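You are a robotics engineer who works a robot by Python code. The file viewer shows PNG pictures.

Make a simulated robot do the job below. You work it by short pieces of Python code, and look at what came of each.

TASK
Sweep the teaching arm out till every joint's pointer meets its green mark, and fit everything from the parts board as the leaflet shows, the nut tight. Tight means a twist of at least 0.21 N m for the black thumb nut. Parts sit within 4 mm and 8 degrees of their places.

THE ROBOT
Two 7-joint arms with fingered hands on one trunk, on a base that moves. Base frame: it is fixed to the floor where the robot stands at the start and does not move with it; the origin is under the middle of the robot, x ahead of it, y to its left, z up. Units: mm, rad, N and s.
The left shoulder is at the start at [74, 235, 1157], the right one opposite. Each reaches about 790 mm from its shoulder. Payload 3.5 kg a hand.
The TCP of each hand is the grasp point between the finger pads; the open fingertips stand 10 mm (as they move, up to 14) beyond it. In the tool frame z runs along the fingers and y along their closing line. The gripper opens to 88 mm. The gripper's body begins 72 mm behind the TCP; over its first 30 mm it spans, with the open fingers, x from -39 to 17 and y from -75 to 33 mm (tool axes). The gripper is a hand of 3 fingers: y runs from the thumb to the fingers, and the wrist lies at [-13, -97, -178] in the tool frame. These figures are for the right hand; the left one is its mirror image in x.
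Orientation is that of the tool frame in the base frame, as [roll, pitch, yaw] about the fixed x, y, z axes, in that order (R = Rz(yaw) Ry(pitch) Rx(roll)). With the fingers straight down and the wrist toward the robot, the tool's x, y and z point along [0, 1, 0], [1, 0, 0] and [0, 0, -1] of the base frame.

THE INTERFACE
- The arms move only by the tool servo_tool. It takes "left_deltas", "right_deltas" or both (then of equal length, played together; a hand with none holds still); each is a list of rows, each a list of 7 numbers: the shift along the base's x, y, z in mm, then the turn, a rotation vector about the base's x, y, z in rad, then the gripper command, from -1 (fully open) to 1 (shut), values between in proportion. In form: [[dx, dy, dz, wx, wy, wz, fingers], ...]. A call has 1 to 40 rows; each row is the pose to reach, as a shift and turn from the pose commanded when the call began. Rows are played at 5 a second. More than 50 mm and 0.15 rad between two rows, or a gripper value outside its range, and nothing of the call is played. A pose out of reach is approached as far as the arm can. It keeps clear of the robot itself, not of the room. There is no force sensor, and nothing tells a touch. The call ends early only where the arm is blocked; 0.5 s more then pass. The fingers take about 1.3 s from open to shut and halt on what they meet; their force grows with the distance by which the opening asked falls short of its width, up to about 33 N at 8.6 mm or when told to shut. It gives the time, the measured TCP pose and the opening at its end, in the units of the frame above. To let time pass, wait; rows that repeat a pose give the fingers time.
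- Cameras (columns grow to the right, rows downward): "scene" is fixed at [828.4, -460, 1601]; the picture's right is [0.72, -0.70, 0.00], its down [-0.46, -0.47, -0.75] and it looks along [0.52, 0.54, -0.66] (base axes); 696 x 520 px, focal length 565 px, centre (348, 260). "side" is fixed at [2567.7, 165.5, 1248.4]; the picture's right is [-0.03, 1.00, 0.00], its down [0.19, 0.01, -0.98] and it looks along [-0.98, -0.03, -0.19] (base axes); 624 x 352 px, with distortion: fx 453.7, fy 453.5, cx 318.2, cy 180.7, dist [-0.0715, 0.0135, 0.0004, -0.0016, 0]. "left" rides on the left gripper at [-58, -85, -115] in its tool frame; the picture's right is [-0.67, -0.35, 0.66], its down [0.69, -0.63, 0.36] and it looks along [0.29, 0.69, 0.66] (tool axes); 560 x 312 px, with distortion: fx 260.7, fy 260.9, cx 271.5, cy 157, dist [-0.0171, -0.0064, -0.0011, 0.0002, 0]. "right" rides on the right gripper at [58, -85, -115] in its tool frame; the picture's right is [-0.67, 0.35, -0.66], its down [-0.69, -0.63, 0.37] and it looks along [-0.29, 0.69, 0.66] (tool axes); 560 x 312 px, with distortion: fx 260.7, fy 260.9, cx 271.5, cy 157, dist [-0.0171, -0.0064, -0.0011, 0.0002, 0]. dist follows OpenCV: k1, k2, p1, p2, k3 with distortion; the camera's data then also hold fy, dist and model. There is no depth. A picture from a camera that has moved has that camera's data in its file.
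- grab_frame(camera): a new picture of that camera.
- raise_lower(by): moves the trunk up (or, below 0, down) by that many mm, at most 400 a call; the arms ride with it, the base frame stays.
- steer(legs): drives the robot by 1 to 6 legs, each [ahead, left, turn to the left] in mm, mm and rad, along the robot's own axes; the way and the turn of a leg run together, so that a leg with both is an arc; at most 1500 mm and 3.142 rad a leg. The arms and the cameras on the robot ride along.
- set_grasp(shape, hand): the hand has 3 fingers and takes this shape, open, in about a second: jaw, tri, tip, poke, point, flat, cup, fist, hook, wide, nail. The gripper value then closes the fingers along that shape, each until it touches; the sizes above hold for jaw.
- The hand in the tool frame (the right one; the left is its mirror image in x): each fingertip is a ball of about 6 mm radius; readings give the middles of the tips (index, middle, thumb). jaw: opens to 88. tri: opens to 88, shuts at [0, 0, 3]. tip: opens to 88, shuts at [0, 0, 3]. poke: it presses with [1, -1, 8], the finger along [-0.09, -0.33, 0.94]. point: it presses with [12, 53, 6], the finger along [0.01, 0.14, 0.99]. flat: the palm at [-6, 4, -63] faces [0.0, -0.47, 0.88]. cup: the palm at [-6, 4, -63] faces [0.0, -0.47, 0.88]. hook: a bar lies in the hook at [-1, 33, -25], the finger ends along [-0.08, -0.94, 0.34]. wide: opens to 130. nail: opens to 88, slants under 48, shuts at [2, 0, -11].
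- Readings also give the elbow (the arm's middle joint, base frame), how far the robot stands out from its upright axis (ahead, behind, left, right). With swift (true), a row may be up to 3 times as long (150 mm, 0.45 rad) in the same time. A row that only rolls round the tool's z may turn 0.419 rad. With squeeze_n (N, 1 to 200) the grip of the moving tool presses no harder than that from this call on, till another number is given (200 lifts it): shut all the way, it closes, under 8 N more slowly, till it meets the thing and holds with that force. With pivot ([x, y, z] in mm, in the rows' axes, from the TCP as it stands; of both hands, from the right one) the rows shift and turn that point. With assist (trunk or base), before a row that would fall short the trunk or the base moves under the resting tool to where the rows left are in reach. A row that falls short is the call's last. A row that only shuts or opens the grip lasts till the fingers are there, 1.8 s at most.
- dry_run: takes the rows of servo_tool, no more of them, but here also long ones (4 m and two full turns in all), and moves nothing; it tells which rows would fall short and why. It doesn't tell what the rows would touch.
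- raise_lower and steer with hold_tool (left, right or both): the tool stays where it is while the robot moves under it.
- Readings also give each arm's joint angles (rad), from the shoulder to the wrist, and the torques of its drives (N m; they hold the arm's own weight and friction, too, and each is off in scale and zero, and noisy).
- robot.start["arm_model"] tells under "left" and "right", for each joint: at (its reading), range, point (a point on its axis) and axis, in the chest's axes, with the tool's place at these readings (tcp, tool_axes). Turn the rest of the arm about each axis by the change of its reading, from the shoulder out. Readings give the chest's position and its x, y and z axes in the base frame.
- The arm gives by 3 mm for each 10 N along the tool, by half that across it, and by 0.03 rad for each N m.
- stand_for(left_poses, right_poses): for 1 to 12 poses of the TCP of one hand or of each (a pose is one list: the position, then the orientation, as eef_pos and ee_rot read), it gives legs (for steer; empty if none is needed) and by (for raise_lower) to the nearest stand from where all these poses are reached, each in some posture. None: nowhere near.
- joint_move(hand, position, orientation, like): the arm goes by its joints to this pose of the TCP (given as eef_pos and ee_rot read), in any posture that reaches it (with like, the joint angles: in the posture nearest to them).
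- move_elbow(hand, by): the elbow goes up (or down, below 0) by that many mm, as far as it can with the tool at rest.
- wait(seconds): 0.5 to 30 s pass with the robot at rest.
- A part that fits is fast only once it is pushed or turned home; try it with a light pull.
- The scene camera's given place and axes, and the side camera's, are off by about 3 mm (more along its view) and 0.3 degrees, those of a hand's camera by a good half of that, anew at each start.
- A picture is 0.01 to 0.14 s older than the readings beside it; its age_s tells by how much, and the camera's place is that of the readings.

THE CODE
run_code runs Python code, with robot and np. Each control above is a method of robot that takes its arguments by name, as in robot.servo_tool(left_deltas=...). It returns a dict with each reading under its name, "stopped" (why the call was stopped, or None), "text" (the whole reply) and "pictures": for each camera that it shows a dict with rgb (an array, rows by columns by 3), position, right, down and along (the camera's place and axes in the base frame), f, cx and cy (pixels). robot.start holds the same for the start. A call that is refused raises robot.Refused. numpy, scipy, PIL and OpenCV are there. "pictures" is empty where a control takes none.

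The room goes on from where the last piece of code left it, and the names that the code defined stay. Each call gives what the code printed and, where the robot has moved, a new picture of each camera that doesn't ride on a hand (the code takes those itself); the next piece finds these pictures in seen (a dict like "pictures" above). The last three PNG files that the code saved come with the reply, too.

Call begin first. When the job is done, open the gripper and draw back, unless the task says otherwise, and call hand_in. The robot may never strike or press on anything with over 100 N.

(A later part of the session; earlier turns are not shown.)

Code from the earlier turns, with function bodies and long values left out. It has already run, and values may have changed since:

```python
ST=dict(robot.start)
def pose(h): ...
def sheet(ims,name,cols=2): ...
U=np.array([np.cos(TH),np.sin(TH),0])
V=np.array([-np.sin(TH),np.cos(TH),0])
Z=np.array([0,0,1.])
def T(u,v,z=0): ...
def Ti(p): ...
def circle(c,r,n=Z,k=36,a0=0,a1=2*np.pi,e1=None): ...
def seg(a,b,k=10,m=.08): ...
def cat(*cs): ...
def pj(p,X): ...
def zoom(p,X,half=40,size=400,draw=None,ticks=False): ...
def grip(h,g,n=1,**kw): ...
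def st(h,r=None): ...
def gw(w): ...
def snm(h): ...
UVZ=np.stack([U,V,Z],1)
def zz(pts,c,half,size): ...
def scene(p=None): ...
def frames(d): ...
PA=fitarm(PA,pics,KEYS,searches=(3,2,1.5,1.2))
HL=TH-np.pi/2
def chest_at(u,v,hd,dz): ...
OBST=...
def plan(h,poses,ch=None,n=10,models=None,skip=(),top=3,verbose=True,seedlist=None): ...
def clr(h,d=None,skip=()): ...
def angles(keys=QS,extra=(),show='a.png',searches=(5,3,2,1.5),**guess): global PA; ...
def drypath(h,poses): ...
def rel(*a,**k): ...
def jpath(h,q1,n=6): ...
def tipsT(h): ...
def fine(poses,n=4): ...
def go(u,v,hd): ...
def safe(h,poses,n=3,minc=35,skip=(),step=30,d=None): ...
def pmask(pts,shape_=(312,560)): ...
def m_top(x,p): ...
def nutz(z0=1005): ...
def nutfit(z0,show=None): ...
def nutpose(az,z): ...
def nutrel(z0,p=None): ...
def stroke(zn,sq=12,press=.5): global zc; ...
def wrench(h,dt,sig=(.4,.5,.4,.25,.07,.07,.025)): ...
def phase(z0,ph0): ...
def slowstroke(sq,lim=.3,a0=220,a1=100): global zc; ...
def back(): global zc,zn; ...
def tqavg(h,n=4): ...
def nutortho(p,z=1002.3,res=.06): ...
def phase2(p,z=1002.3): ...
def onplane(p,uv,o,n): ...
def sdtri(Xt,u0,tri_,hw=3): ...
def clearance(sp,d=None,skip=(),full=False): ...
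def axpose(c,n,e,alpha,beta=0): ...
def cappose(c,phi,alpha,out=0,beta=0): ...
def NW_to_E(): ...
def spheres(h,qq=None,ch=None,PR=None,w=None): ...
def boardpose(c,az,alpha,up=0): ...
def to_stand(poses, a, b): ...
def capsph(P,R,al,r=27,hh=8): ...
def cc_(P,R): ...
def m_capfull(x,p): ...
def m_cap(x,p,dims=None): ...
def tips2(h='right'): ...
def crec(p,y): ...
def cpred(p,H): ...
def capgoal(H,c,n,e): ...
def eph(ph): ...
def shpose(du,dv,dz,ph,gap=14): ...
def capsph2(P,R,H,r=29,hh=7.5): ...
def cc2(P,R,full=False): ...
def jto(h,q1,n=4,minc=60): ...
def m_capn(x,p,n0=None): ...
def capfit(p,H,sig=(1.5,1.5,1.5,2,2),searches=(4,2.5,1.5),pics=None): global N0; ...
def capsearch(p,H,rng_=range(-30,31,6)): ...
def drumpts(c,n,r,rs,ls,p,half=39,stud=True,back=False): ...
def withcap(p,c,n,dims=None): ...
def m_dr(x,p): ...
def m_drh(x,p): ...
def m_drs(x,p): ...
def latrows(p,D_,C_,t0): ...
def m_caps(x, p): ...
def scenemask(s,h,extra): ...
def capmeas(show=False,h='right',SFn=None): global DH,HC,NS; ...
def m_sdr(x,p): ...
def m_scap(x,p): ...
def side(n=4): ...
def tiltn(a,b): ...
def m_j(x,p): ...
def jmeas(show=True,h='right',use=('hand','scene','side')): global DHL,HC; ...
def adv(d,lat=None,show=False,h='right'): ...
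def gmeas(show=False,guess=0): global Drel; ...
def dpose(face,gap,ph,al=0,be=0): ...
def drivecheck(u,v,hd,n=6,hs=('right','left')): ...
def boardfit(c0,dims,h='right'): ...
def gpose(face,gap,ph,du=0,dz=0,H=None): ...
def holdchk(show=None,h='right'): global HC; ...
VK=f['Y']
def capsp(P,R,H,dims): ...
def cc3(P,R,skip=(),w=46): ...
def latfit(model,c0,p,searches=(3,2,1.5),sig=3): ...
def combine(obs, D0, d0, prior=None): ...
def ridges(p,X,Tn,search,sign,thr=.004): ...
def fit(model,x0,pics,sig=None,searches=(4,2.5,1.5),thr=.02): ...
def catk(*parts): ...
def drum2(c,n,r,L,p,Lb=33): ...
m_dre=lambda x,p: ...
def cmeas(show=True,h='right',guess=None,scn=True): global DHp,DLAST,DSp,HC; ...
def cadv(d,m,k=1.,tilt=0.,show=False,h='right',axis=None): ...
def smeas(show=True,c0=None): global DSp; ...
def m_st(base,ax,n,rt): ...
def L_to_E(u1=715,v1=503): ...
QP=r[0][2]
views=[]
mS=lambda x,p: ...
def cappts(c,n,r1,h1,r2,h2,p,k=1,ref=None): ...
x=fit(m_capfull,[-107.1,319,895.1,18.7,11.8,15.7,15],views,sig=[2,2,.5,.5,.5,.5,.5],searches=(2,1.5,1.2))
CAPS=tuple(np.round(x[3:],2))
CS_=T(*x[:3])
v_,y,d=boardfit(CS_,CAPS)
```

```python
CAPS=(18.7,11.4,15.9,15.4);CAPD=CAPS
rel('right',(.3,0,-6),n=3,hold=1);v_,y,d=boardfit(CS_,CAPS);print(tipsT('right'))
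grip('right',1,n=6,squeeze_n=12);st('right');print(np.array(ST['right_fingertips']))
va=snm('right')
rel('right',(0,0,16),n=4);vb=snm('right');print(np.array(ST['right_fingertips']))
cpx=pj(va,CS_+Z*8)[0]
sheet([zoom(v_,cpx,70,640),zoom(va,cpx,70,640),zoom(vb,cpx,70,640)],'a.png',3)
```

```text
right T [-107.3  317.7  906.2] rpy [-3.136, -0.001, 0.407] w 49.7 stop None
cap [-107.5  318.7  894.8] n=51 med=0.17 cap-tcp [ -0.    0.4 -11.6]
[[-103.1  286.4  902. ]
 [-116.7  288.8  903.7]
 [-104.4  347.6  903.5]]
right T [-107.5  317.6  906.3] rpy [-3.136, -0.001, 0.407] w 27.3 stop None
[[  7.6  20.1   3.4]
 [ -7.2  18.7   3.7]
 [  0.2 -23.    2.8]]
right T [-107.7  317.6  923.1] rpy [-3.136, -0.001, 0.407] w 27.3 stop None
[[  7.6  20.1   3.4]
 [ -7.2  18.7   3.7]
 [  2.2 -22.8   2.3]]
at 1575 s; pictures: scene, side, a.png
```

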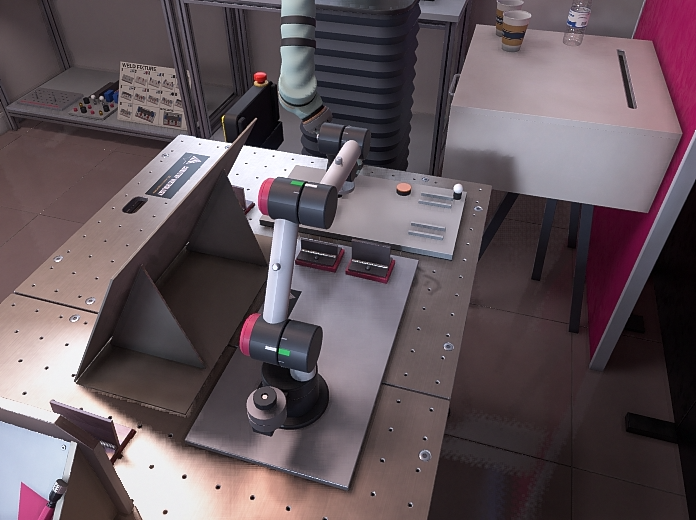

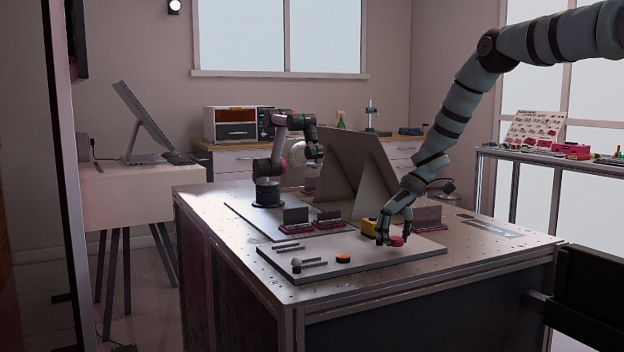

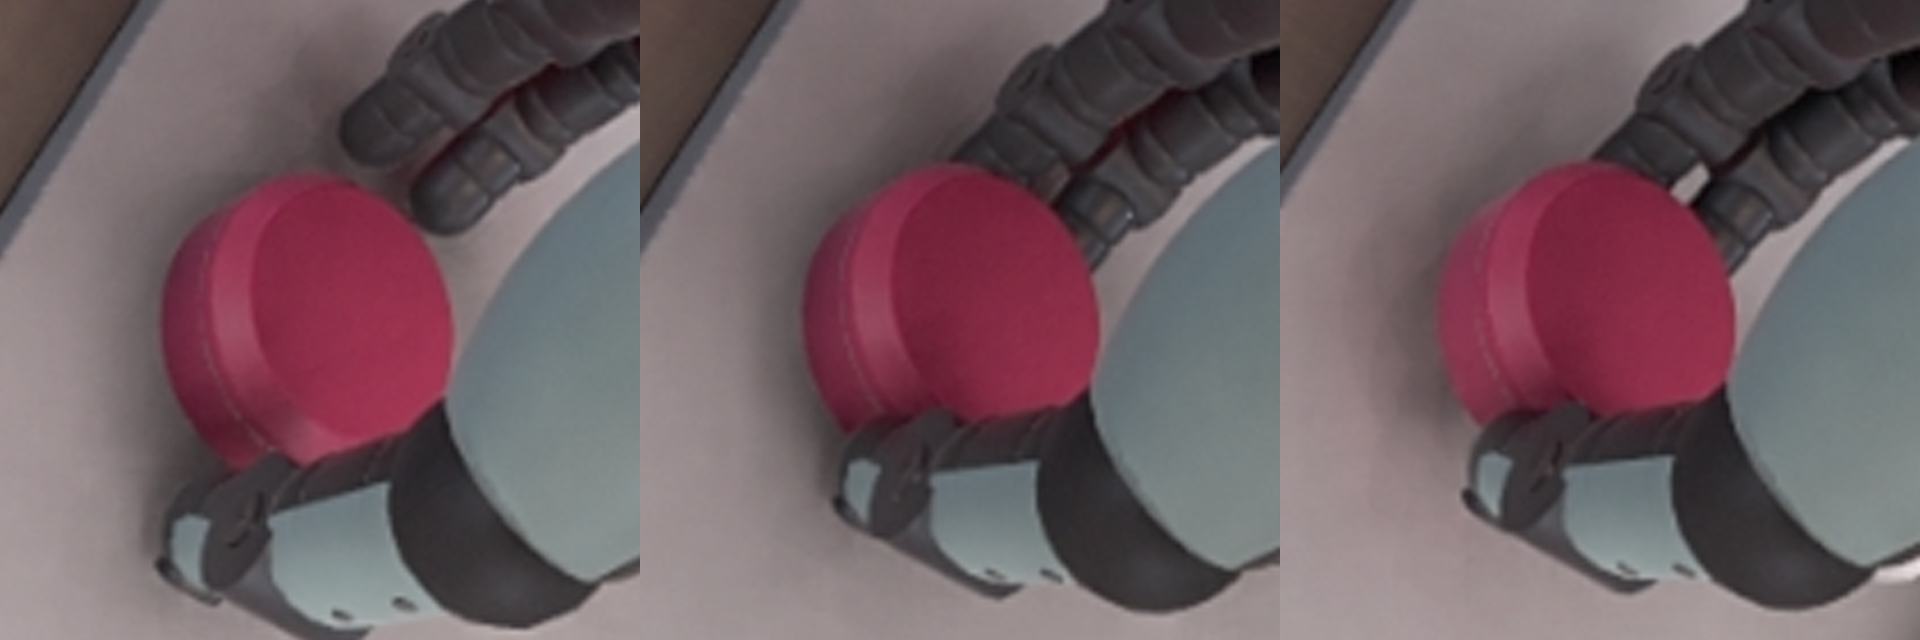

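```python
del OBST['capS']
CM=pmask(zz([(170,500),(190,415),(290,388),(325,402),(420,385),(442,370),(455,305),(515,230),(640,120),(640,640),(190,640)],cpx,70,640))
HC=(np.array([1,0,11.]),np.array([0,0,-1.]))
for k in range(2): v,x=holdchk('a.png')
safe('right',[boardpose(CS_,85,0,90),boardpose(CS_+U*20,85,0,190)],n=2,minc=20,skip=['board'],step=20)
v,x=holdchk('a.png')
f=frames(PA);WF=f['W']+VK*PA['w4']
sl2=[np.array(a) for a in ([-0.12,1.95,-1.78,1.35,-0.83,-1.62,0.35],)]
for u0,v0 in ((380,403),(410,403),(410,430)):
    for ph in (120,135,150):
        print(u0,v0,ph,end=' ');plan('right',[gpose(WF,22,ph,0,80),gpose(WF,22,ph),gpose(WF,0,ph)],chest_at(u0,v0,HL,200),models=[PA]*3,top=1,skip=['s3','wr'],seedlist=sl2)
```

```text
hold [1.3, -0.1, 10.1] a 0.8 b -1.3 n=63 med=0.13 w 27.3
hold [1.3, -0.3, 9.8] a 0.9 b -1.2 n=63 med=0.15 w 27.3
   [-108.0, 319.0, 956.0] (70, 'mkA', 'knuckle') elb [50.0, 448.0, 1371.0] mg 0.84
   [-108.0, 319.0, 987.0] (100, 'mkA', 'knuckle') elb [51.0, 447.0, 1403.0] mg 0.74
   [-97.0, 317.0, 1038.0] (151, 'mkA', 'knuckle') elb [65.0, 446.0, 1452.0] mg 0.57
   [-87.0, 320.0, 1089.0] (196, 'leaflet', 'ring') elb [85.0, 443.0, 1498.0] mg 0.41
[-0.066, 2.154, -1.421, 1.602, -1.939, -0.824, -2.028]
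hold [0.2, -0.1, 10.0] a 4.3 b -1.4 n=60 med=0.15 w 27.3
380 403 120   margin 0.45 (15, 'leaflet', 'body') [-0.2, 2.11, -1.8, 1.37, -0.9, -1.76, 0.85] -> [-0.17, 1.97, -1.67, 1.33, -0.97, -1.57, 0.64] elbowT [-133.  336. 1475.]
380 403 135   margin 0.46 (12, 'leaflet', 'wrist') [-0.2, 2.11, -1.78, 1.45, -0.74, -1.75, 0.52] -> [-0.16, 1.95, -1.66, 1.39, -0.79, -1.59, 0.31] elbowT [-133.  336. 1473.]
380 403 150   margin 0.49 (-5, 'leaflet', 'ring') [-0.18, 2.08, -1.77, 1.48, -0.56, -1.8, 0.25] -> [-0.14, 1.91, -1.66, 1.41, -0.6, -1.68, 0.05] elbowT [-137.  339. 1465.]
410 403 120   margin 0.54 (15, 'leaflet', 'body') [-0.22, 2.03, -1.79, 1.18, -0.89, -1.75, 0.95] -> [-0.17, 1.89, -1.67, 1.14, -1.0, -1.55, 0.75] elbowT [-113.  345. 1452.]
410 403 135   margin 0.53 (12, 'leaflet', 'wrist') [-0.21, 2.03, -1.77, 1.27, -0.75, -1.71, 0.61] -> [-0.16, 1.88, -1.66, 1.21, -0.83, -1.55, 0.41] elbowT [-113.  344. 1453.]
410 403 150   margin 0.56 (-5, 'leaflet', 'ring') [-0.2, 2.01, -1.75, 1.31, -0.58, -1.75, 0.32] -> [-0.14, 1.84, -1.66, 1.23, -0.64, -1.61, 0.12] elbowT [-115.  346. 1446.]
410 430 120   margin 0.50 (15, 'leaflet', 'body') [-0.16, 2.07, -1.74, 1.21, -1.0, -1.62, 0.89] -> [-0.12, 1.92, -1.62, 1.17, -1.08, -1.45, 0.7] elbowT [-109.  367. 1462.]
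410 430 135   margin 0.49 (12, 'leaflet', 'wrist') [-0.15, 2.07, -1.72, 1.3, -0.84, -1.59, 0.54] -> [-0.11, 1.91, -1.62, 1.24, -0.89, -1.45, 0.35] elbowT [-108.  366. 1463.]
410 430 150   margin 0.52 (-5, 'leaflet', 'ring') [-0.14, 2.05, -1.71, 1.34, -0.66, -1.63, 0.24] -> [-0.1, 1.87, -1.62, 1.25, -0.7, -1.52, 0.05] elbowT [-111.  368. 1456.]
at 1579 s; pictures: scene, side, a.png
```

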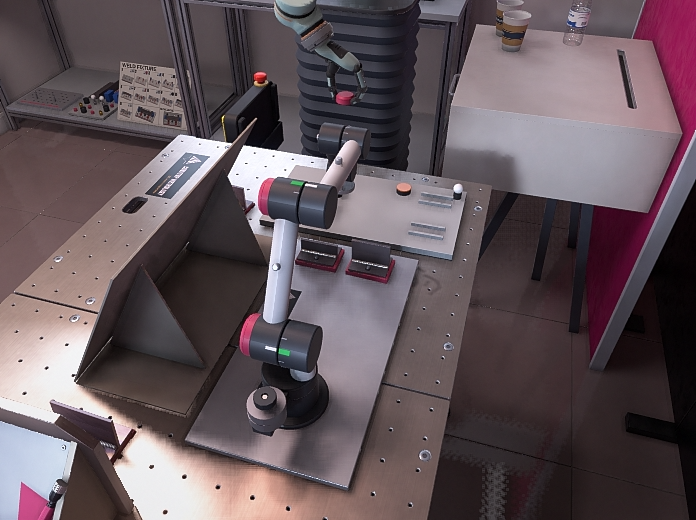

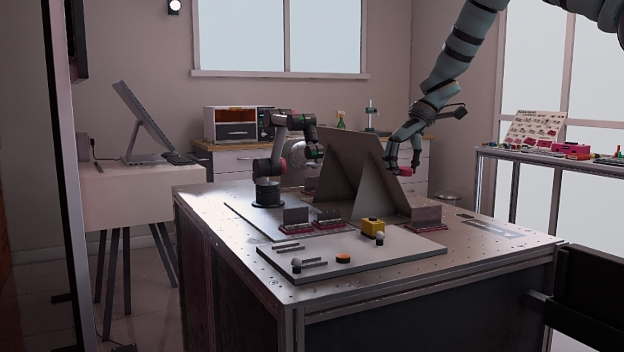

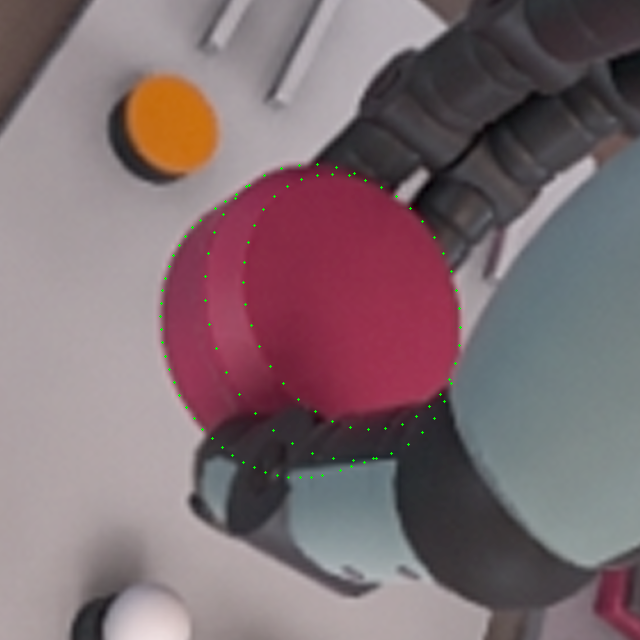

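```python
r=plan('right',[gpose(WF,20,115,0,80),gpose(WF,18,115),gpose(WF,0,115)],chest_at(410,403,HL,200),models=[PA]*3,top=1,skip=['s3','wr'],seedlist=sl2);QW=r[0][2]
jpath('right',QW,8)
```

```text
margin 0.55 (19, 'leaflet', 'body') [-0.22, 2.02, -1.79, 1.14, -0.93, -1.77, 1.07] -> [-0.18, 1.88, -1.67, 1.1, -1.05, -1.57, 0.87] elbowT [-114.  345. 1450.]
  tcp [ -88.  322. 1090.] elb [  81.  445. 1496.] (196, 'leaflet', 'ring')
  tcp [ -96.  324. 1103.] elb [  79.  446. 1491.] (185, 'leaflet', 'ring')
  tcp [-108.  325. 1121.] elb [  76.  447. 1487.] (161, 'leaflet', 'body')
  tcp [-126.  326. 1144.] elb [  74.  449. 1482.] (139, 'leaflet', 'body')
  tcp [-147.  329. 1170.] elb [  72.  451. 1478.] (121, 'leaflet', 'knuckle')
  tcp [-169.  336. 1197.] elb [  70.  452. 1473.] (106, 'leaflet', 'knuckle')
  tcp [-190.  346. 1225.] elb [  69.  454. 1469.] (99, 'leaflet', 'knuckle')
  tcp [-210.  358. 1252.] elb [  67.  456. 1465.] (101, 'leaflet', 'knuckle')
  tcp [-227.  371. 1277.] elb [  65.  459. 1461.] (110, 'leaflet', 'knuckle')
at 1579 s; pictures: none, as the robot has not moved
```

```python
jto('right',QW,n=8,minc=50)
v,x=holdchk('a.png')
if drivecheck(410,403,HL)>35: go(410,403,HL)
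v,x=holdchk('a.png');st('right')
angles(['q1','q2','q3','q4'],show=None);f=frames(PA);VK=f['Y'];WF=f['W']+VK*PA['w4'];PB_=dict(PA);print(Ti(WF))
path=[gpose(WF,19,115,0,dz) for dz in (70,40,20,0)]
for P,R in path: print(cc3(P,R,w=36))
print(drypath('right',fine([pose('right')]+path,3)))
```

```text
right T [ -96.4  324.8 1103.2] rpy [3.12, -0.255, 0.068] w 27.3 stop None
  q [-0.075, 2.135, -1.489, 1.536, -1.81, -0.963, -1.628] elbow [  79.  445. 1493.]
    (184, 'leaflet', 'ring')
right T [-108.9  328.4 1122.7] rpy [-3.113, -0.506, -0.27] w 27.5 stop None
  q [-0.073, 2.119, -1.564, 1.48, -1.674, -1.093, -1.244] elbow [  79.  443. 1488.]
    (159, 'leaflet', 'body')
right T [-126.6  331.9 1145.6] rpy [-2.959, -0.743, -0.644] w 27.4 stop None
  q [-0.068, 2.1, -1.637, 1.415, -1.546, -1.222, -0.85] elbow [  75.  449. 1481.]
    (137, 'leaflet', 'body')
right T [-146.8  335.5 1172.2] rpy [-2.656, -0.908, -1.119] w 27.4 stop None
  q [-0.061, 2.087, -1.709, 1.36, -1.429, -1.337, -0.464] elbow [  73.  454. 1476.]
    (119, 'leaflet', 'knuckle')
right T [-168.3  344.7 1200.1] rpy [-2.204, -0.959, -1.706] w 27.4 stop None
  q [-0.051, 2.068, -1.784, 1.299, -1.306, -1.456, -0.075] elbow [  71.  453. 1475.]
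    (106, 'leaflet', 'knuckle')
right T [-189.3  352.6 1228.3] rpy [-1.776, -0.859, -2.233] w 27.8 stop None
  q [-0.038, 2.049, -1.857, 1.237, -1.183, -1.573, 0.316] elbow [  68.  457. 1470.]
    (101, 'leaflet', 'knuckle')
right T [-210.   362.  1253.8] rpy [-1.505, -0.658, -2.577] w 28.2 stop None
  q [-0.028, 2.03, -1.922, 1.175, -1.065, -1.677, 0.702] elbow [  68.  458. 1464.]
    (103, 'leaflet', 'knuckle')
right T [-228.2  372.8 1275.7] rpy [-1.361, -0.413, -2.775] w 28.2 stop None
  q [-0.255, 2.009, -1.782, 1.124, -0.906, -1.792, 1.087] elbow [  65.  458. 1461.]
    (112, 'leaflet', 'knuckle')
hold [1.6, -0.3, 8.5] a 1.9 b -1.7 n=62 med=0.18 w 28.2
[(97, 'leaflet', 'finger'), (83, 'leaflet', 'finger'), (74, 'leaflet', 'finger'), (75, 'leaflet', 'knuckle'), (76, 'leaflet', 'knuckle'), (66, 'wr', 'tip'), (58, 'wr', 'tip')]
base [1982.6, 625.9, -1.075] T [409.2 398.2   0. ] None t 1589.8
hold [1.8, -0.8, 8.1] a 0.8 b -0.9 n=61 med=0.18 w 27.6
right T [-405.1  313.2 1277.4] rpy [-1.359, -0.419, -2.778] w 27.6 stop None
{'q1': 0.5, 'q2': 31.7, 'q3': 59.3, 'q4': 60.1, 'q5': 0, 'q6': 30} n=447 med=0.33
[-406.7  255.3 1177. ]
[(25, 'wr', 'tip'), (36, 's3', 'tip'), (42, 'j5', 'tip'), (67, 't2', 'tip')]
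[(12, 's3', 'tip'), (17, 'wr', 'tip'), (21, 'j5', 'tip'), (48, 'leaflet', 'body')]
[(10, 's3', 'tip'), (17, 'wr', 'tip'), (18, 'j5', 'tip'), (32, 'leaflet', 'body')]
[(15, 's3', 'cap'), (17, 'wr', 'tip'), (19, 'j5', 'cap'), (20, 'leaflet', 'body')]
every row is in reach
at 1590 s; pictures: scene, side, a.png
```

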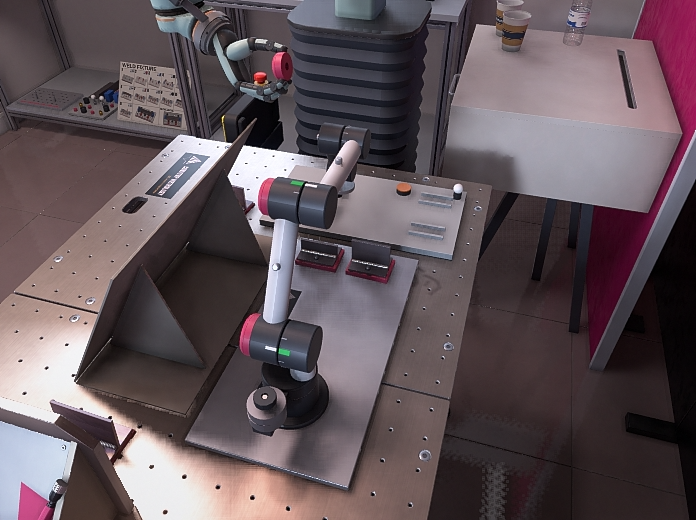

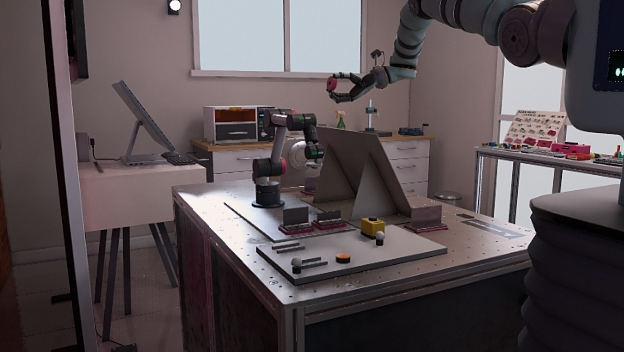

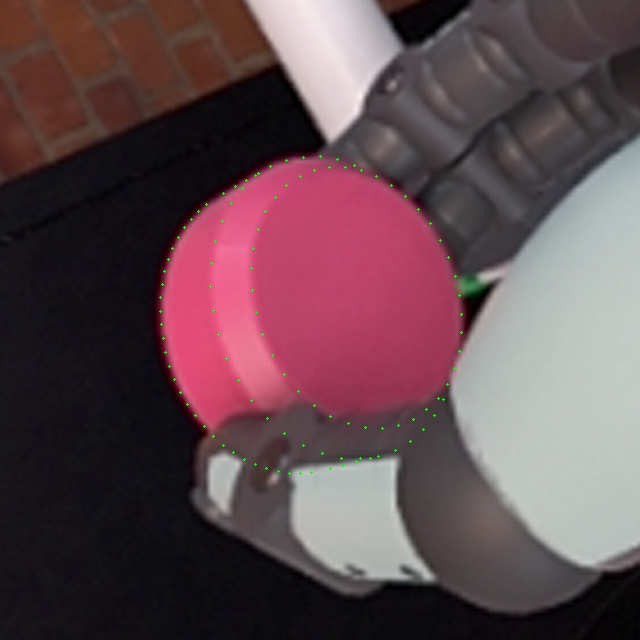

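```python
views=[]
for tg in path:
    safe('right',[tg],n=2,minc=12,skip=['s3'],step=10);v,x=holdchk();views.append((v,scene()))
DRH=(22.4,35,33);hv=[withcap(v_,*cpred(v_,HC)) for v_,s_ in views[1:]]
m_dre=lambda x,p:drum2(T(*x[:3]),VK,x[3],x[4],p)
xe=fit(m_dre,np.r_[Ti(WF),22.6,35],hv,sig=[3,3,3,1,1],searches=(5,3,2,1.5));print(xe,fit.info)
xe1=fit(m_dre,xe,hv[-1:],sig=[3,3,3,1,1],searches=(3,2,1.5));print(xe1,fit.info)
s=scene();xs=fit(m_dre,np.r_[Ti(WF),22.4,34.5],[s],sig=[.5,1,.5,1,1],searches=(3,2,1.5));print(xs,fit.info)
sd=side()
sheet([zoom(hv[-1],WF,85,640,m_dre(xe1,hv[-1])[0]),zoom(s,WF,35,640,m_dre(xs,s)[0]),zoom(sd,WF,25,640)],'a.png',3)
```

```text
[-407.0, 299.0, 1262.0] (77, 'leaflet', 'body') elb [-110.0, 395.0, 1466.0] mg 0.54
   [-404.0, 281.0, 1246.0] (67, 'wr', 'knuckle') elb [-112.0, 392.0, 1468.0] mg 0.52
[-0.262, 2.042, -1.63, 1.133, -1.236, -1.527, 0.948]
hold [2.1, -1.2, 7.8] a 1.7 b -0.5 n=61 med=0.15 w 28.2
   [-405.0, 282.0, 1230.0] (59, 'leaflet', 'body') elb [-117.0, 394.0, 1459.0] mg 0.56
   [-407.0, 281.0, 1216.0] (45, 'leaflet', 'body') elb [-120.0, 397.0, 1450.0] mg 0.59
[-0.257, 1.974, -1.609, 1.108, -1.246, -1.484, 0.894]
hold [1.5, -0.8, 8.1] a 2.1 b -0.4 n=60 med=0.15 w 27.8
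   [-406.0, 282.0, 1204.0] (37, 'leaflet', 'body') elb [-120.0, 399.0, 1444.0] mg 0.61
   [-404.0, 284.0, 1196.0] (29, 'leaflet', 'body') elb [-123.0, 400.0, 1436.0] mg 0.64
[-0.253, 1.93, -1.602, 1.093, -1.241, -1.475, 0.864]
hold [1.5, -0.6, 8.3] a 1.9 b -0.8 n=60 med=0.14 w 27.8
   [-406.0, 282.0, 1186.0] (22, 'leaflet', 'body') elb [-126.0, 399.0, 1433.0] mg 0.66
   [-404.0, 283.0, 1175.0] (16, 'leaflet', 'body') elb [-124.0, 400.0, 1422.0] mg 0.68
[-0.243, 1.881, -1.588, 1.065, -1.258, -1.44, 0.824]
hold [1.6, -0.4, 8.4] a 1.9 b -0.8 n=61 med=0.19 w 27.8
[-406.8  253.1 1174.2   24.4   36.3] n=138 med=0.51
[-406.6  253.  1174.4   24.2   36.3] n=75 med=0.30
[-406.9  256.2 1176.8   22.8   35. ] n=69 med=0.19
at 1597 s; pictures: scene, side, a.png
```

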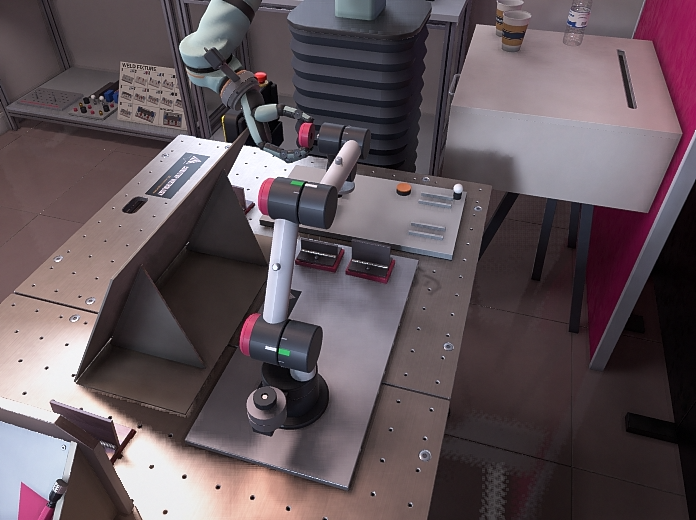

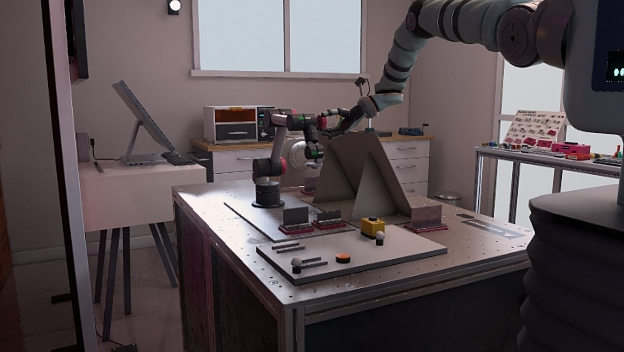

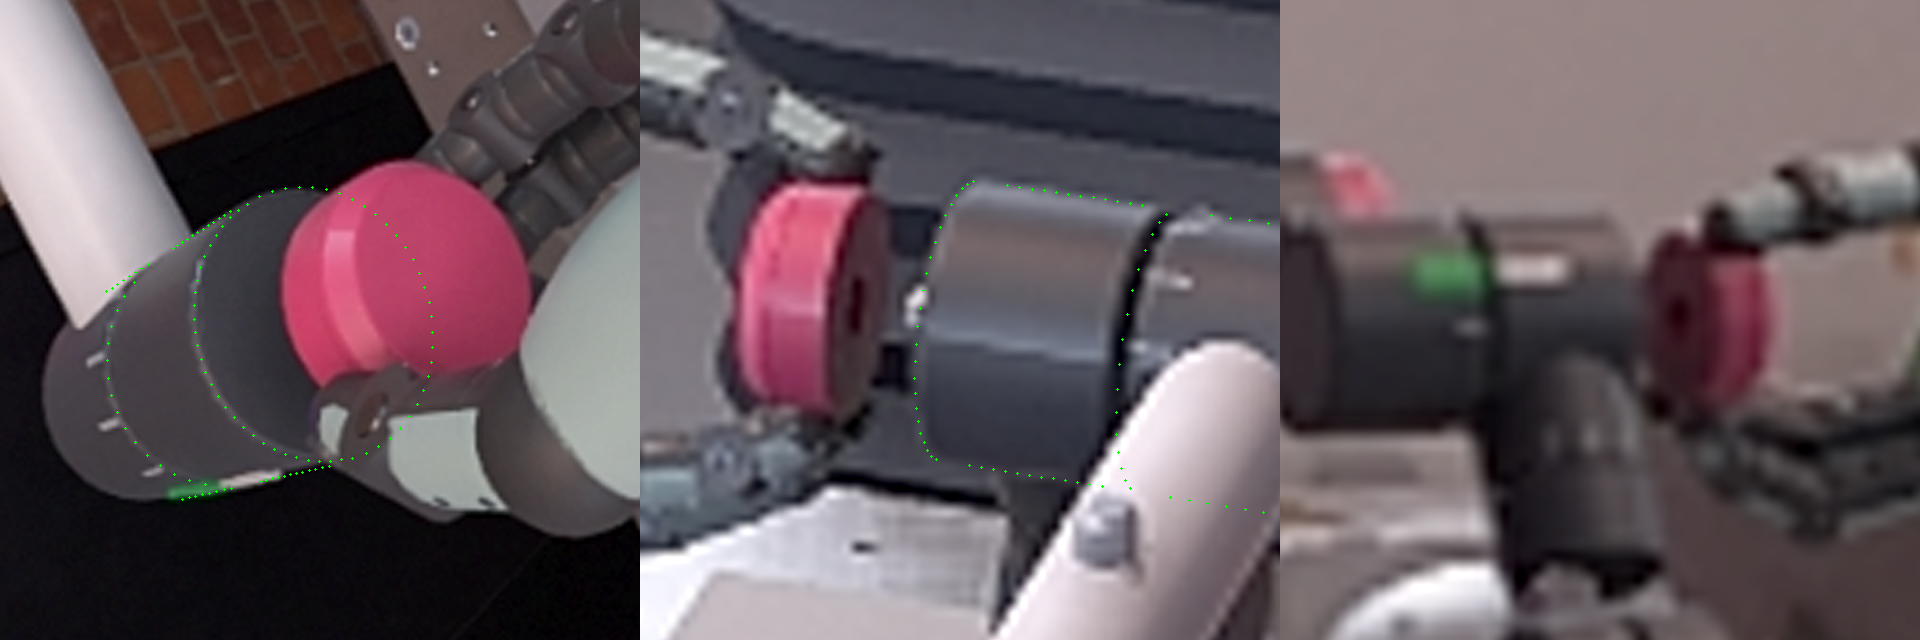

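```python
DSp=T(*xs[:3]);DRS=(xs[3],xs[4],33);DRH=(23.3,35.2,33)
xe1=fit(lambda y,p:drum2(T(*y),VK,DRH[0],DRH[1],p),Ti(WF),hv[-1:],sig=[3,3,3],searches=(3,2,1.5));print(xe1,fit.info);DHp=T(*xe1)
tq0=np.array(ST['right_joint torques'])
for k in range(2): m=cmeas()
```

```text
[-407.   257.8 1177.7] n=75 med=0.32
gap 17.50 off [1.25, -0.23] n [-0.6, 0.4] | handonly [1.2, 16.1, -1.3] res [-0.2, -0.3, -0.2, 0.4, -0.9] sg [0.19, 0.22, 0.21] HC [1.6, -0.4, 8.5] n=60 med=0.18 n=74 med=0.32 n=63 med=0.33 n=72 med=0.19 w 27.8 dtq [0.0, 0.0, 0.0, 0.0]
gap 17.51 off [1.24, -0.23] n [-0.8, 0.3] | handonly [1.2, 16.2, -1.3] res [-0.2, -0.3, -0.2, 0.4, -0.9] sg [0.19, 0.22, 0.21] HC [1.5, -0.4, 8.5] n=60 med=0.20 n=74 med=0.31 n=63 med=0.33 n=73 med=0.19 w 27.8 dtq [0.0, 0.0, 0.0, 0.0]
at 1597 s; pictures: a.png
```

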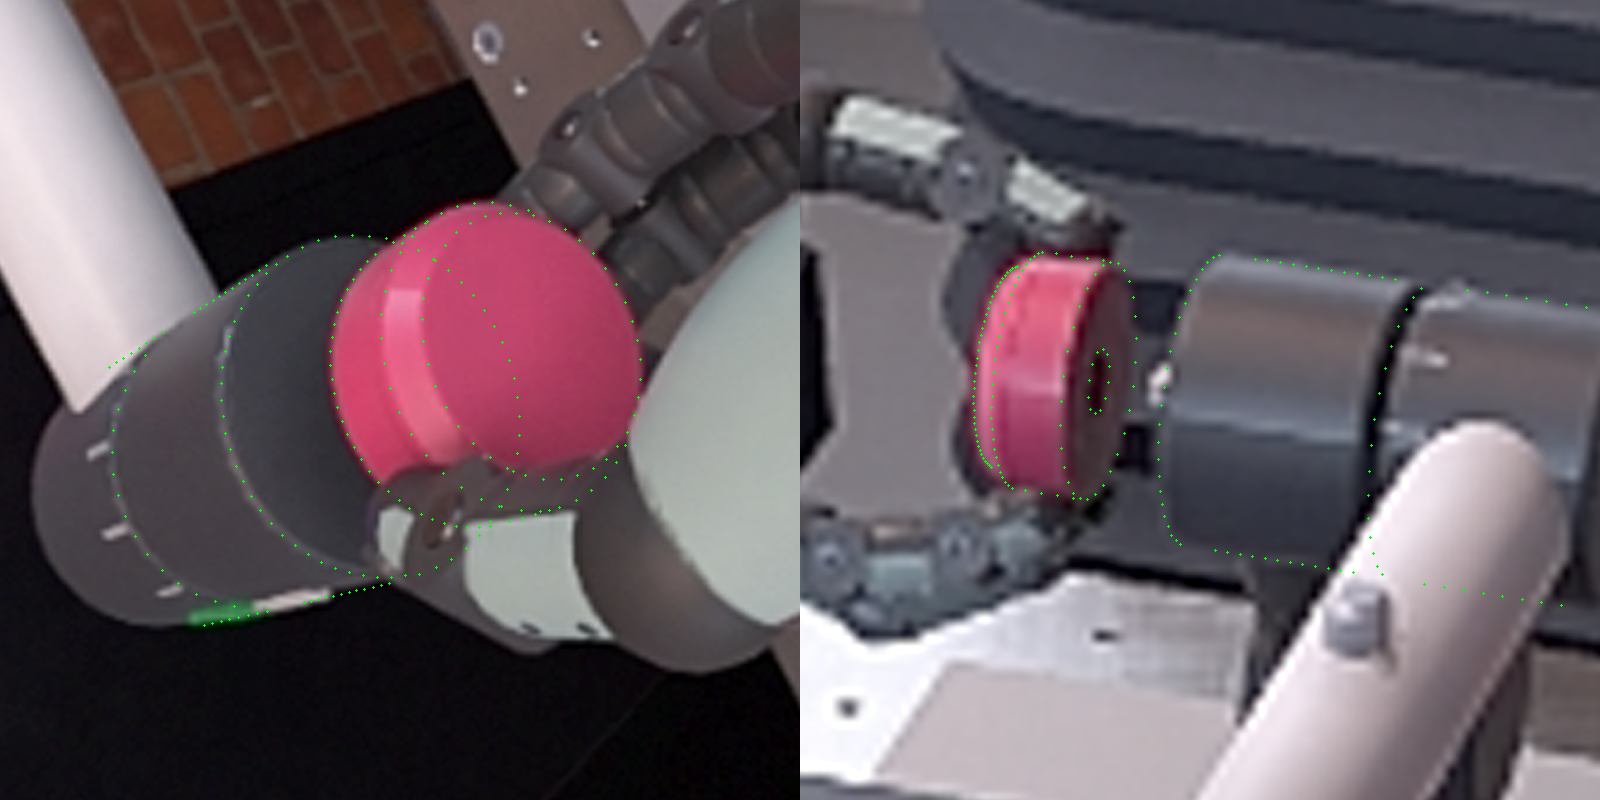

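```python
m=cadv(4,m,1,1)
m=cadv(3,m,.7,0)
m=cadv(m['gap']-8.7,m,.6,0,True);tq0=np.array(ST['right_joint torques'])
print(clr('right',PA,['s3']))
```

```text
gap 13.97 off [-0.27, 0.48] n [1.1, -1.5] | handonly [-0.1, 12.1, -0.7] res [0.5, 0.8, 0.9, -0.8, -1.1] sg [0.19, 0.22, 0.21] HC [1.9, -0.3, 8.5] n=64 med=0.19 n=69 med=0.31 n=58 med=0.20 n=61 med=0.18 w 27.3 dtq [0.1, -0.1, 0.4, 0.4]
gap 11.27 off [-0.48, -0.28] n [1.2, -1.6] | handonly [-0.3, 9.6, -1.4] res [0.5, 0.8, 0.8, -0.8, -1.0] sg [0.19, 0.22, 0.21] HC [2.0, -0.2, 8.6] n=63 med=0.19 n=64 med=0.26 n=49 med=0.23 n=57 med=0.17 w 27.3 dtq [0.6, -0.8, 0.3, -0.2]
gap 8.69 off [-0.4, -0.05] n [1.0, -1.5] | handonly [-0.3, 7.2, -1.2] res [-0.1, -0.1, -0.0, 0.2, -0.9] sg [0.19, 0.22, 0.21] HC [2.0, -0.2, 8.6] n=64 med=0.14 n=64 med=0.22 n=43 med=0.28 n=55 med=0.17 w 27.3 dtq [0.6, 0.2, 0.5, 0.1]
(24, 'leaflet', 'body')
at 1600 s; pictures: scene, side, a.png
```

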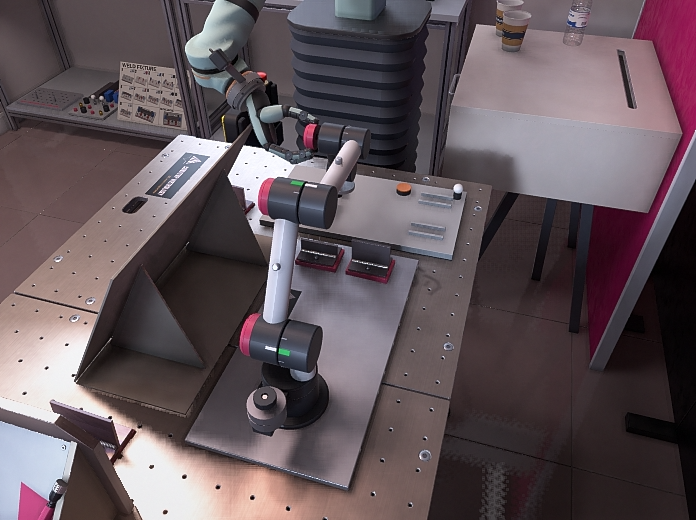

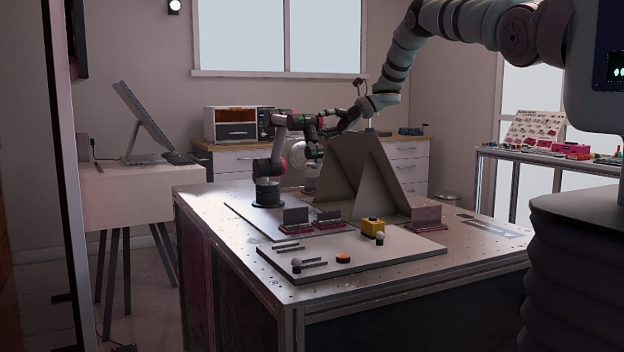

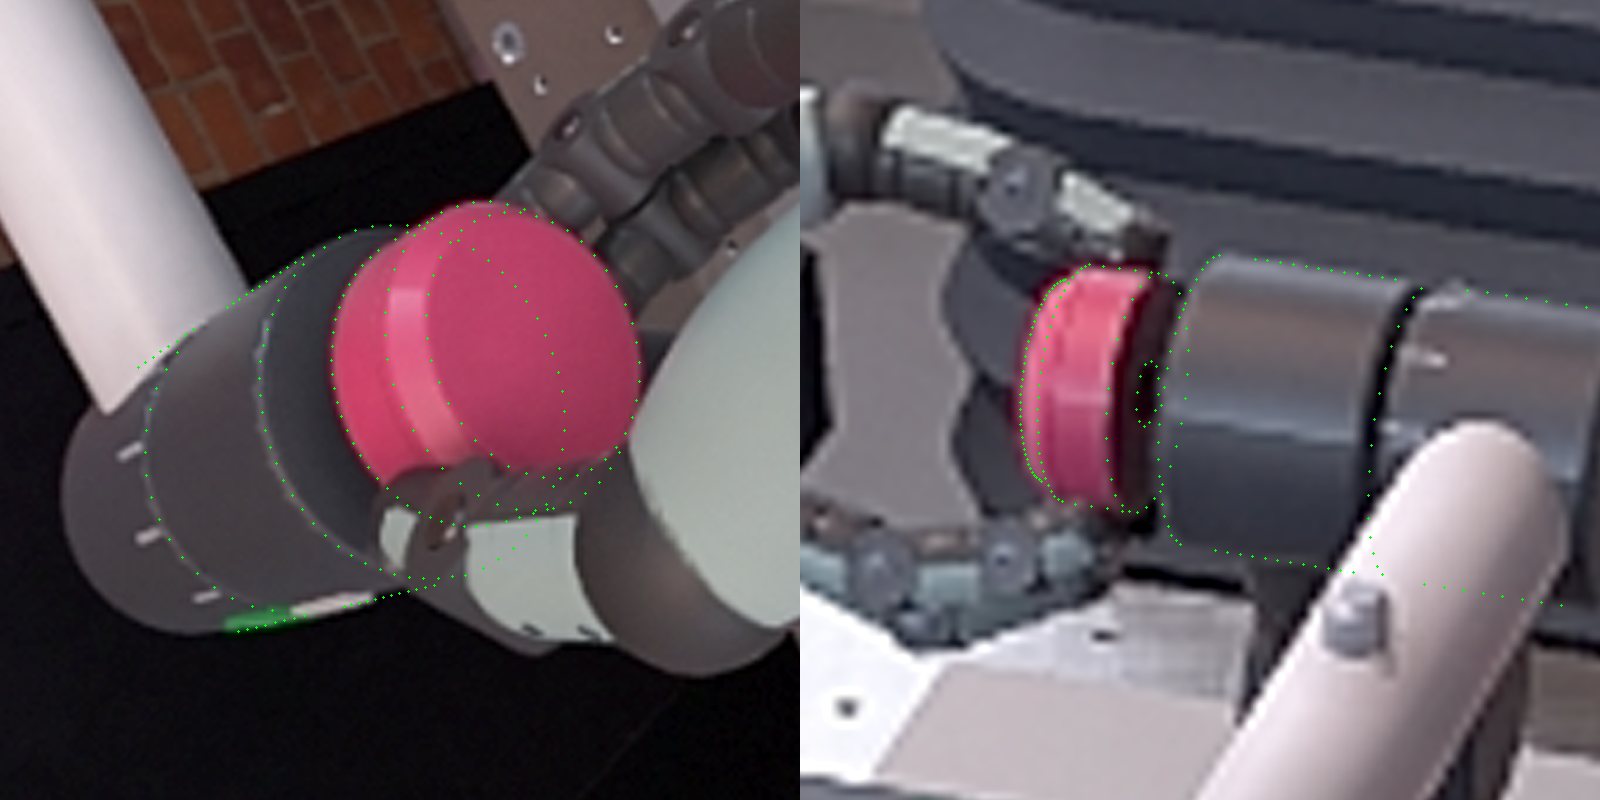

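```python
D00=DSp.copy()
for d,k,t in ((1.5,.6,.7),(2,.4,0),(2,.2,0),(1.5,0,0)):
    m=cadv(d,m,k,t,True);print('   drum moved',((DSp-D00)@UVZ).round(2),wrench('right',np.array(ST['right_joint torques'])-tq0)[0])
    if abs((DSp-D00)@V)>.8: break
```

```text
gap 7.01 off [-0.26, -0.34] n [0.4, -0.1] | handonly [-0.2, 5.1, -2.1] res [-0.5, -0.8, -0.7, 1.0, -1.3] sg [0.19, 0.22, 0.21] HC [2.0, -0.2, 8.6] n=62 med=0.17 n=65 med=0.24 n=38 med=0.16 n=53 med=0.14 w 27.3 dtq [-0.2, 0.1, 0.2, -0.3]
   drum moved [-0.1  0.1 -0.1] [-0.3  0.2  0.7]
gap 5.59 off [-0.57, -0.21] n [1.3, -0.4] | handonly [-0.3, 3.8, -1.3] res [0.7, 1.2, 1.2, -1.3, -1.1] sg [0.19, 0.22, 0.21] HC [2.7, -0.4, 8.4] n=64 med=0.20 n=63 med=0.25 n=41 med=0.26 n=50 med=0.14 w 27.6 dtq [-0.0, -0.7, 0.1, -0.4]
   drum moved [-0.   0.1  0. ] [-0.5  0.   0.2]
gap 2.89 off [-0.58, -0.07] n [0.9, -0.2] | handonly [-0.4, 1.5, -0.9] res [0.5, 0.9, 0.9, -0.9, -0.8] sg [0.19, 0.22, 0.21] HC [2.8, -0.4, 8.4] n=64 med=0.20 n=61 med=0.24 n=34 med=0.17 n=49 med=0.16 w 27.6 dtq [-0.1, 0.1, 0.1, -0.0]
   drum moved [-0.1  0.1 -0. ] [0.7 0.3 0.6]
gap 1.60 off [-0.53, 0.19] n [0.9, -0.2] | handonly [-0.4, 0.1, -0.9] res [0.2, 0.3, 0.4, -0.3, -0.9] sg [0.19, 0.22, 0.21] HC [2.8, -0.4, 8.4] n=63 med=0.18 n=60 med=0.26 n=38 med=0.18 n=47 med=0.15 w 27.6 dtq [0.1, -0.2, 0.1, 0.1]
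   drum moved [-0.   0.1 -0. ] [ 0.7 -0.2  0.1]
at 1603 s; pictures: scene, side, a.png
```

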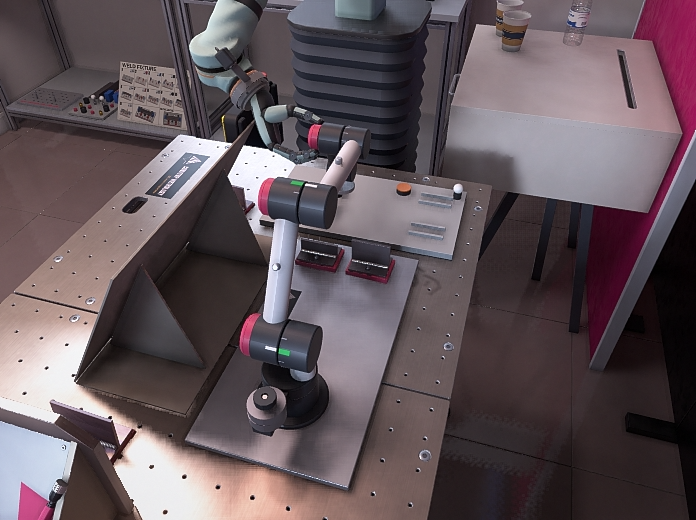

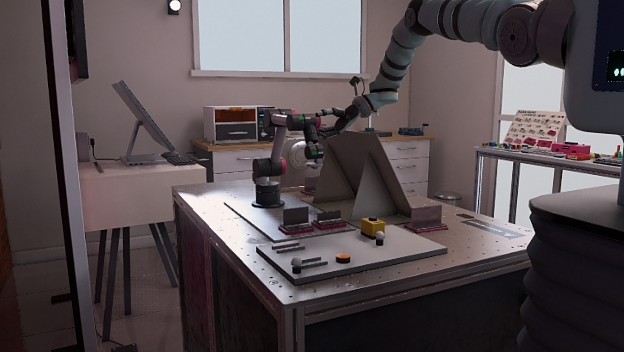

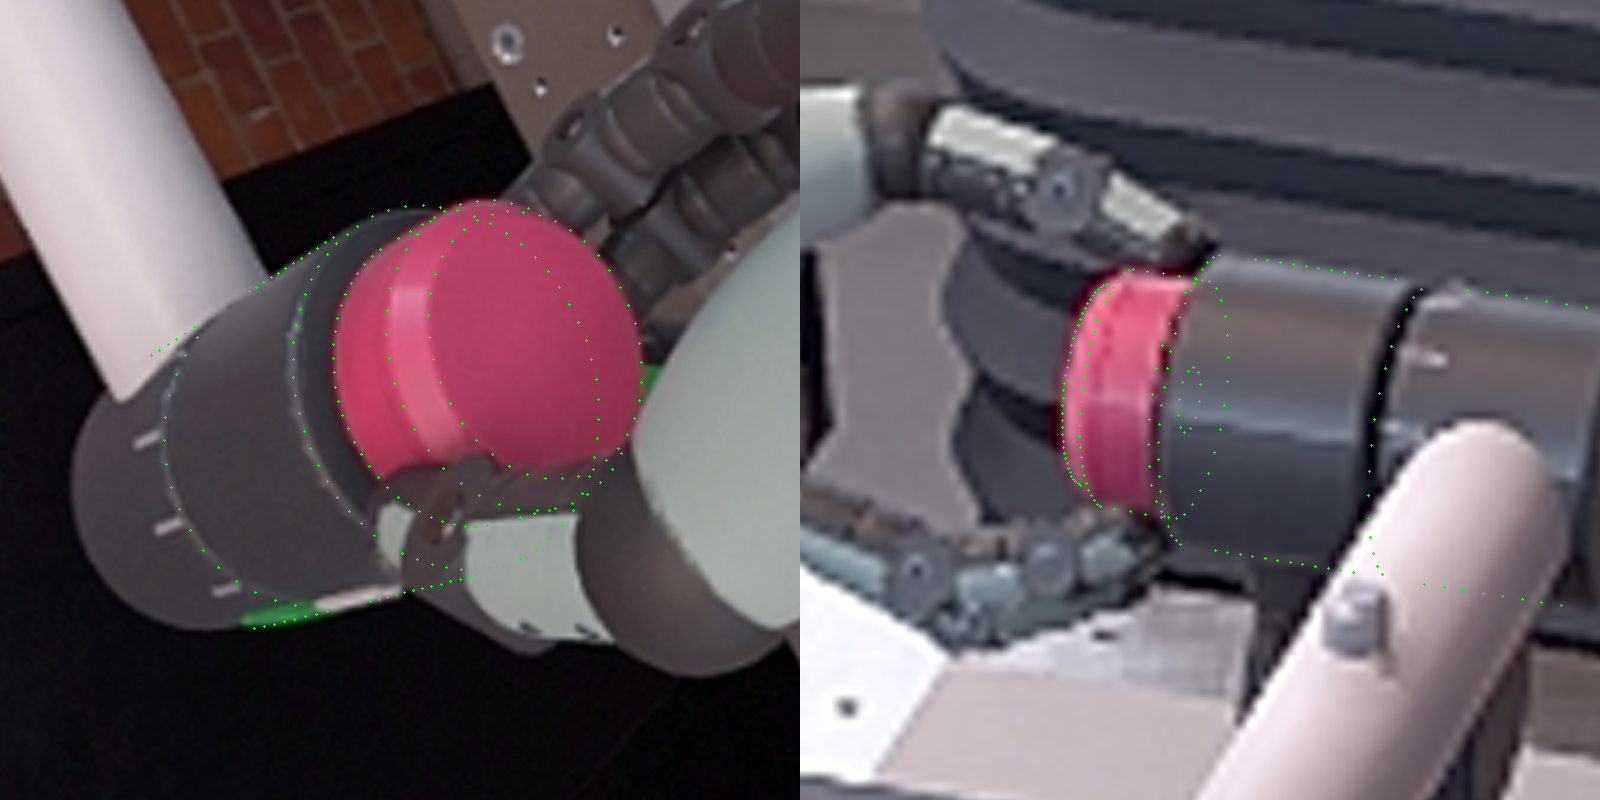

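```python
for k in range(8):
    m=cadv(1,m,0,0,True);print('   drum moved',((DSp-D00)@UVZ).round(2),wrench('right',np.array(ST['right_joint torques'])-tq0)[0])
    if abs((DSp-D00)@V)>.8: break
```

```text
gap 1.06 off [-0.38, 0.18] n [1.5, -0.7] | handonly [-0.1, -0.7, -0.8] res [0.8, 1.3, 1.4, -1.4, -1.0] sg [0.19, 0.22, 0.21] HC [2.7, -0.5, 8.2] n=64 med=0.16 n=61 med=0.29 n=35 med=0.27 n=48 med=0.15 w 27.6 dtq [0.1, -0.6, 0.2, 0.8]
   drum moved [-0.   0.1 -0. ] [4.1 0.1 0.5]
gap 0.73 off [-0.32, 0.26] n [1.3, -0.5] | handonly [-0.1, -0.9, -0.8] res [0.4, 0.6, 0.7, -0.6, -1.0] sg [0.19, 0.22, 0.21] HC [2.6, -0.5, 8.2] n=64 med=0.14 n=61 med=0.30 n=38 med=0.33 n=49 med=0.16 w 27.7 dtq [1.0, -1.1, 1.0, -0.0]
   drum moved [-0.1  0.1 -0.1] [ 0.4 -2.9 -0.7]
gap 0.61 off [-0.27, 0.42] n [1.3, -0.1] | handonly [-0.1, -1.0, -0.9] res [-0.1, -0.1, 0.0, 0.2, -1.1] sg [0.19, 0.22, 0.21] HC [2.6, -0.5, 8.3] n=65 med=0.16 n=63 med=0.28 n=34 med=0.21 n=47 med=0.13 w 27.7 dtq [1.9, 0.1, 1.9, -0.2]
   drum moved [-0.   0.1 -0. ] [ 0.9 -4.7  0.5]
gap 0.56 off [-0.27, 0.36] n [1.1, 0.1] | handonly [-0.2, -1.0, -1.0] res [-0.4, -0.6, -0.4, 0.7, -1.0] sg [0.19, 0.22, 0.21] HC [2.6, -0.7, 8.2] n=63 med=0.15 n=62 med=0.28 n=32 med=0.16 n=48 med=0.15 w 28.1 dtq [1.0, -0.4, 1.2, 0.6]
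   drum moved [-0.   0.  -0.1] [ 3.3 -2.8  0.2]
gap 0.08 off [-0.58, 0.22] n [1.0, -0.1] | handonly [-0.4, -1.5, -0.8] res [0.4, 0.6, 0.7, -0.6, -0.9] sg [0.19, 0.22, 0.21] HC [2.9, -0.9, 8.2] n=64 med=0.19 n=60 med=0.28 n=33 med=0.18 n=49 med=0.14 w 28.1 dtq [1.9, 0.1, 2.4, 0.3]
   drum moved [-0.  -0.1 -0.1] [ 2.2 -5.7  0.1]
gap -0.06 off [-0.34, 0.68] n [1.1, -0.2] | handonly [-0.3, -1.6, -0.8] res [-0.6, -1.0, -0.8, 1.2, -1.1] sg [0.19, 0.22, 0.21] HC [2.9, -1.0, 8.1] n=64 med=0.18 n=60 med=0.22 n=33 med=0.19 n=47 med=0.18 w 28.1 dtq [2.6, -0.6, 2.0, -0.5]
   drum moved [ 0.2 -0.9 -0.3] [-0.1 -6.2 -0.1]
at 1606 s; pictures: scene, side, a.png
```

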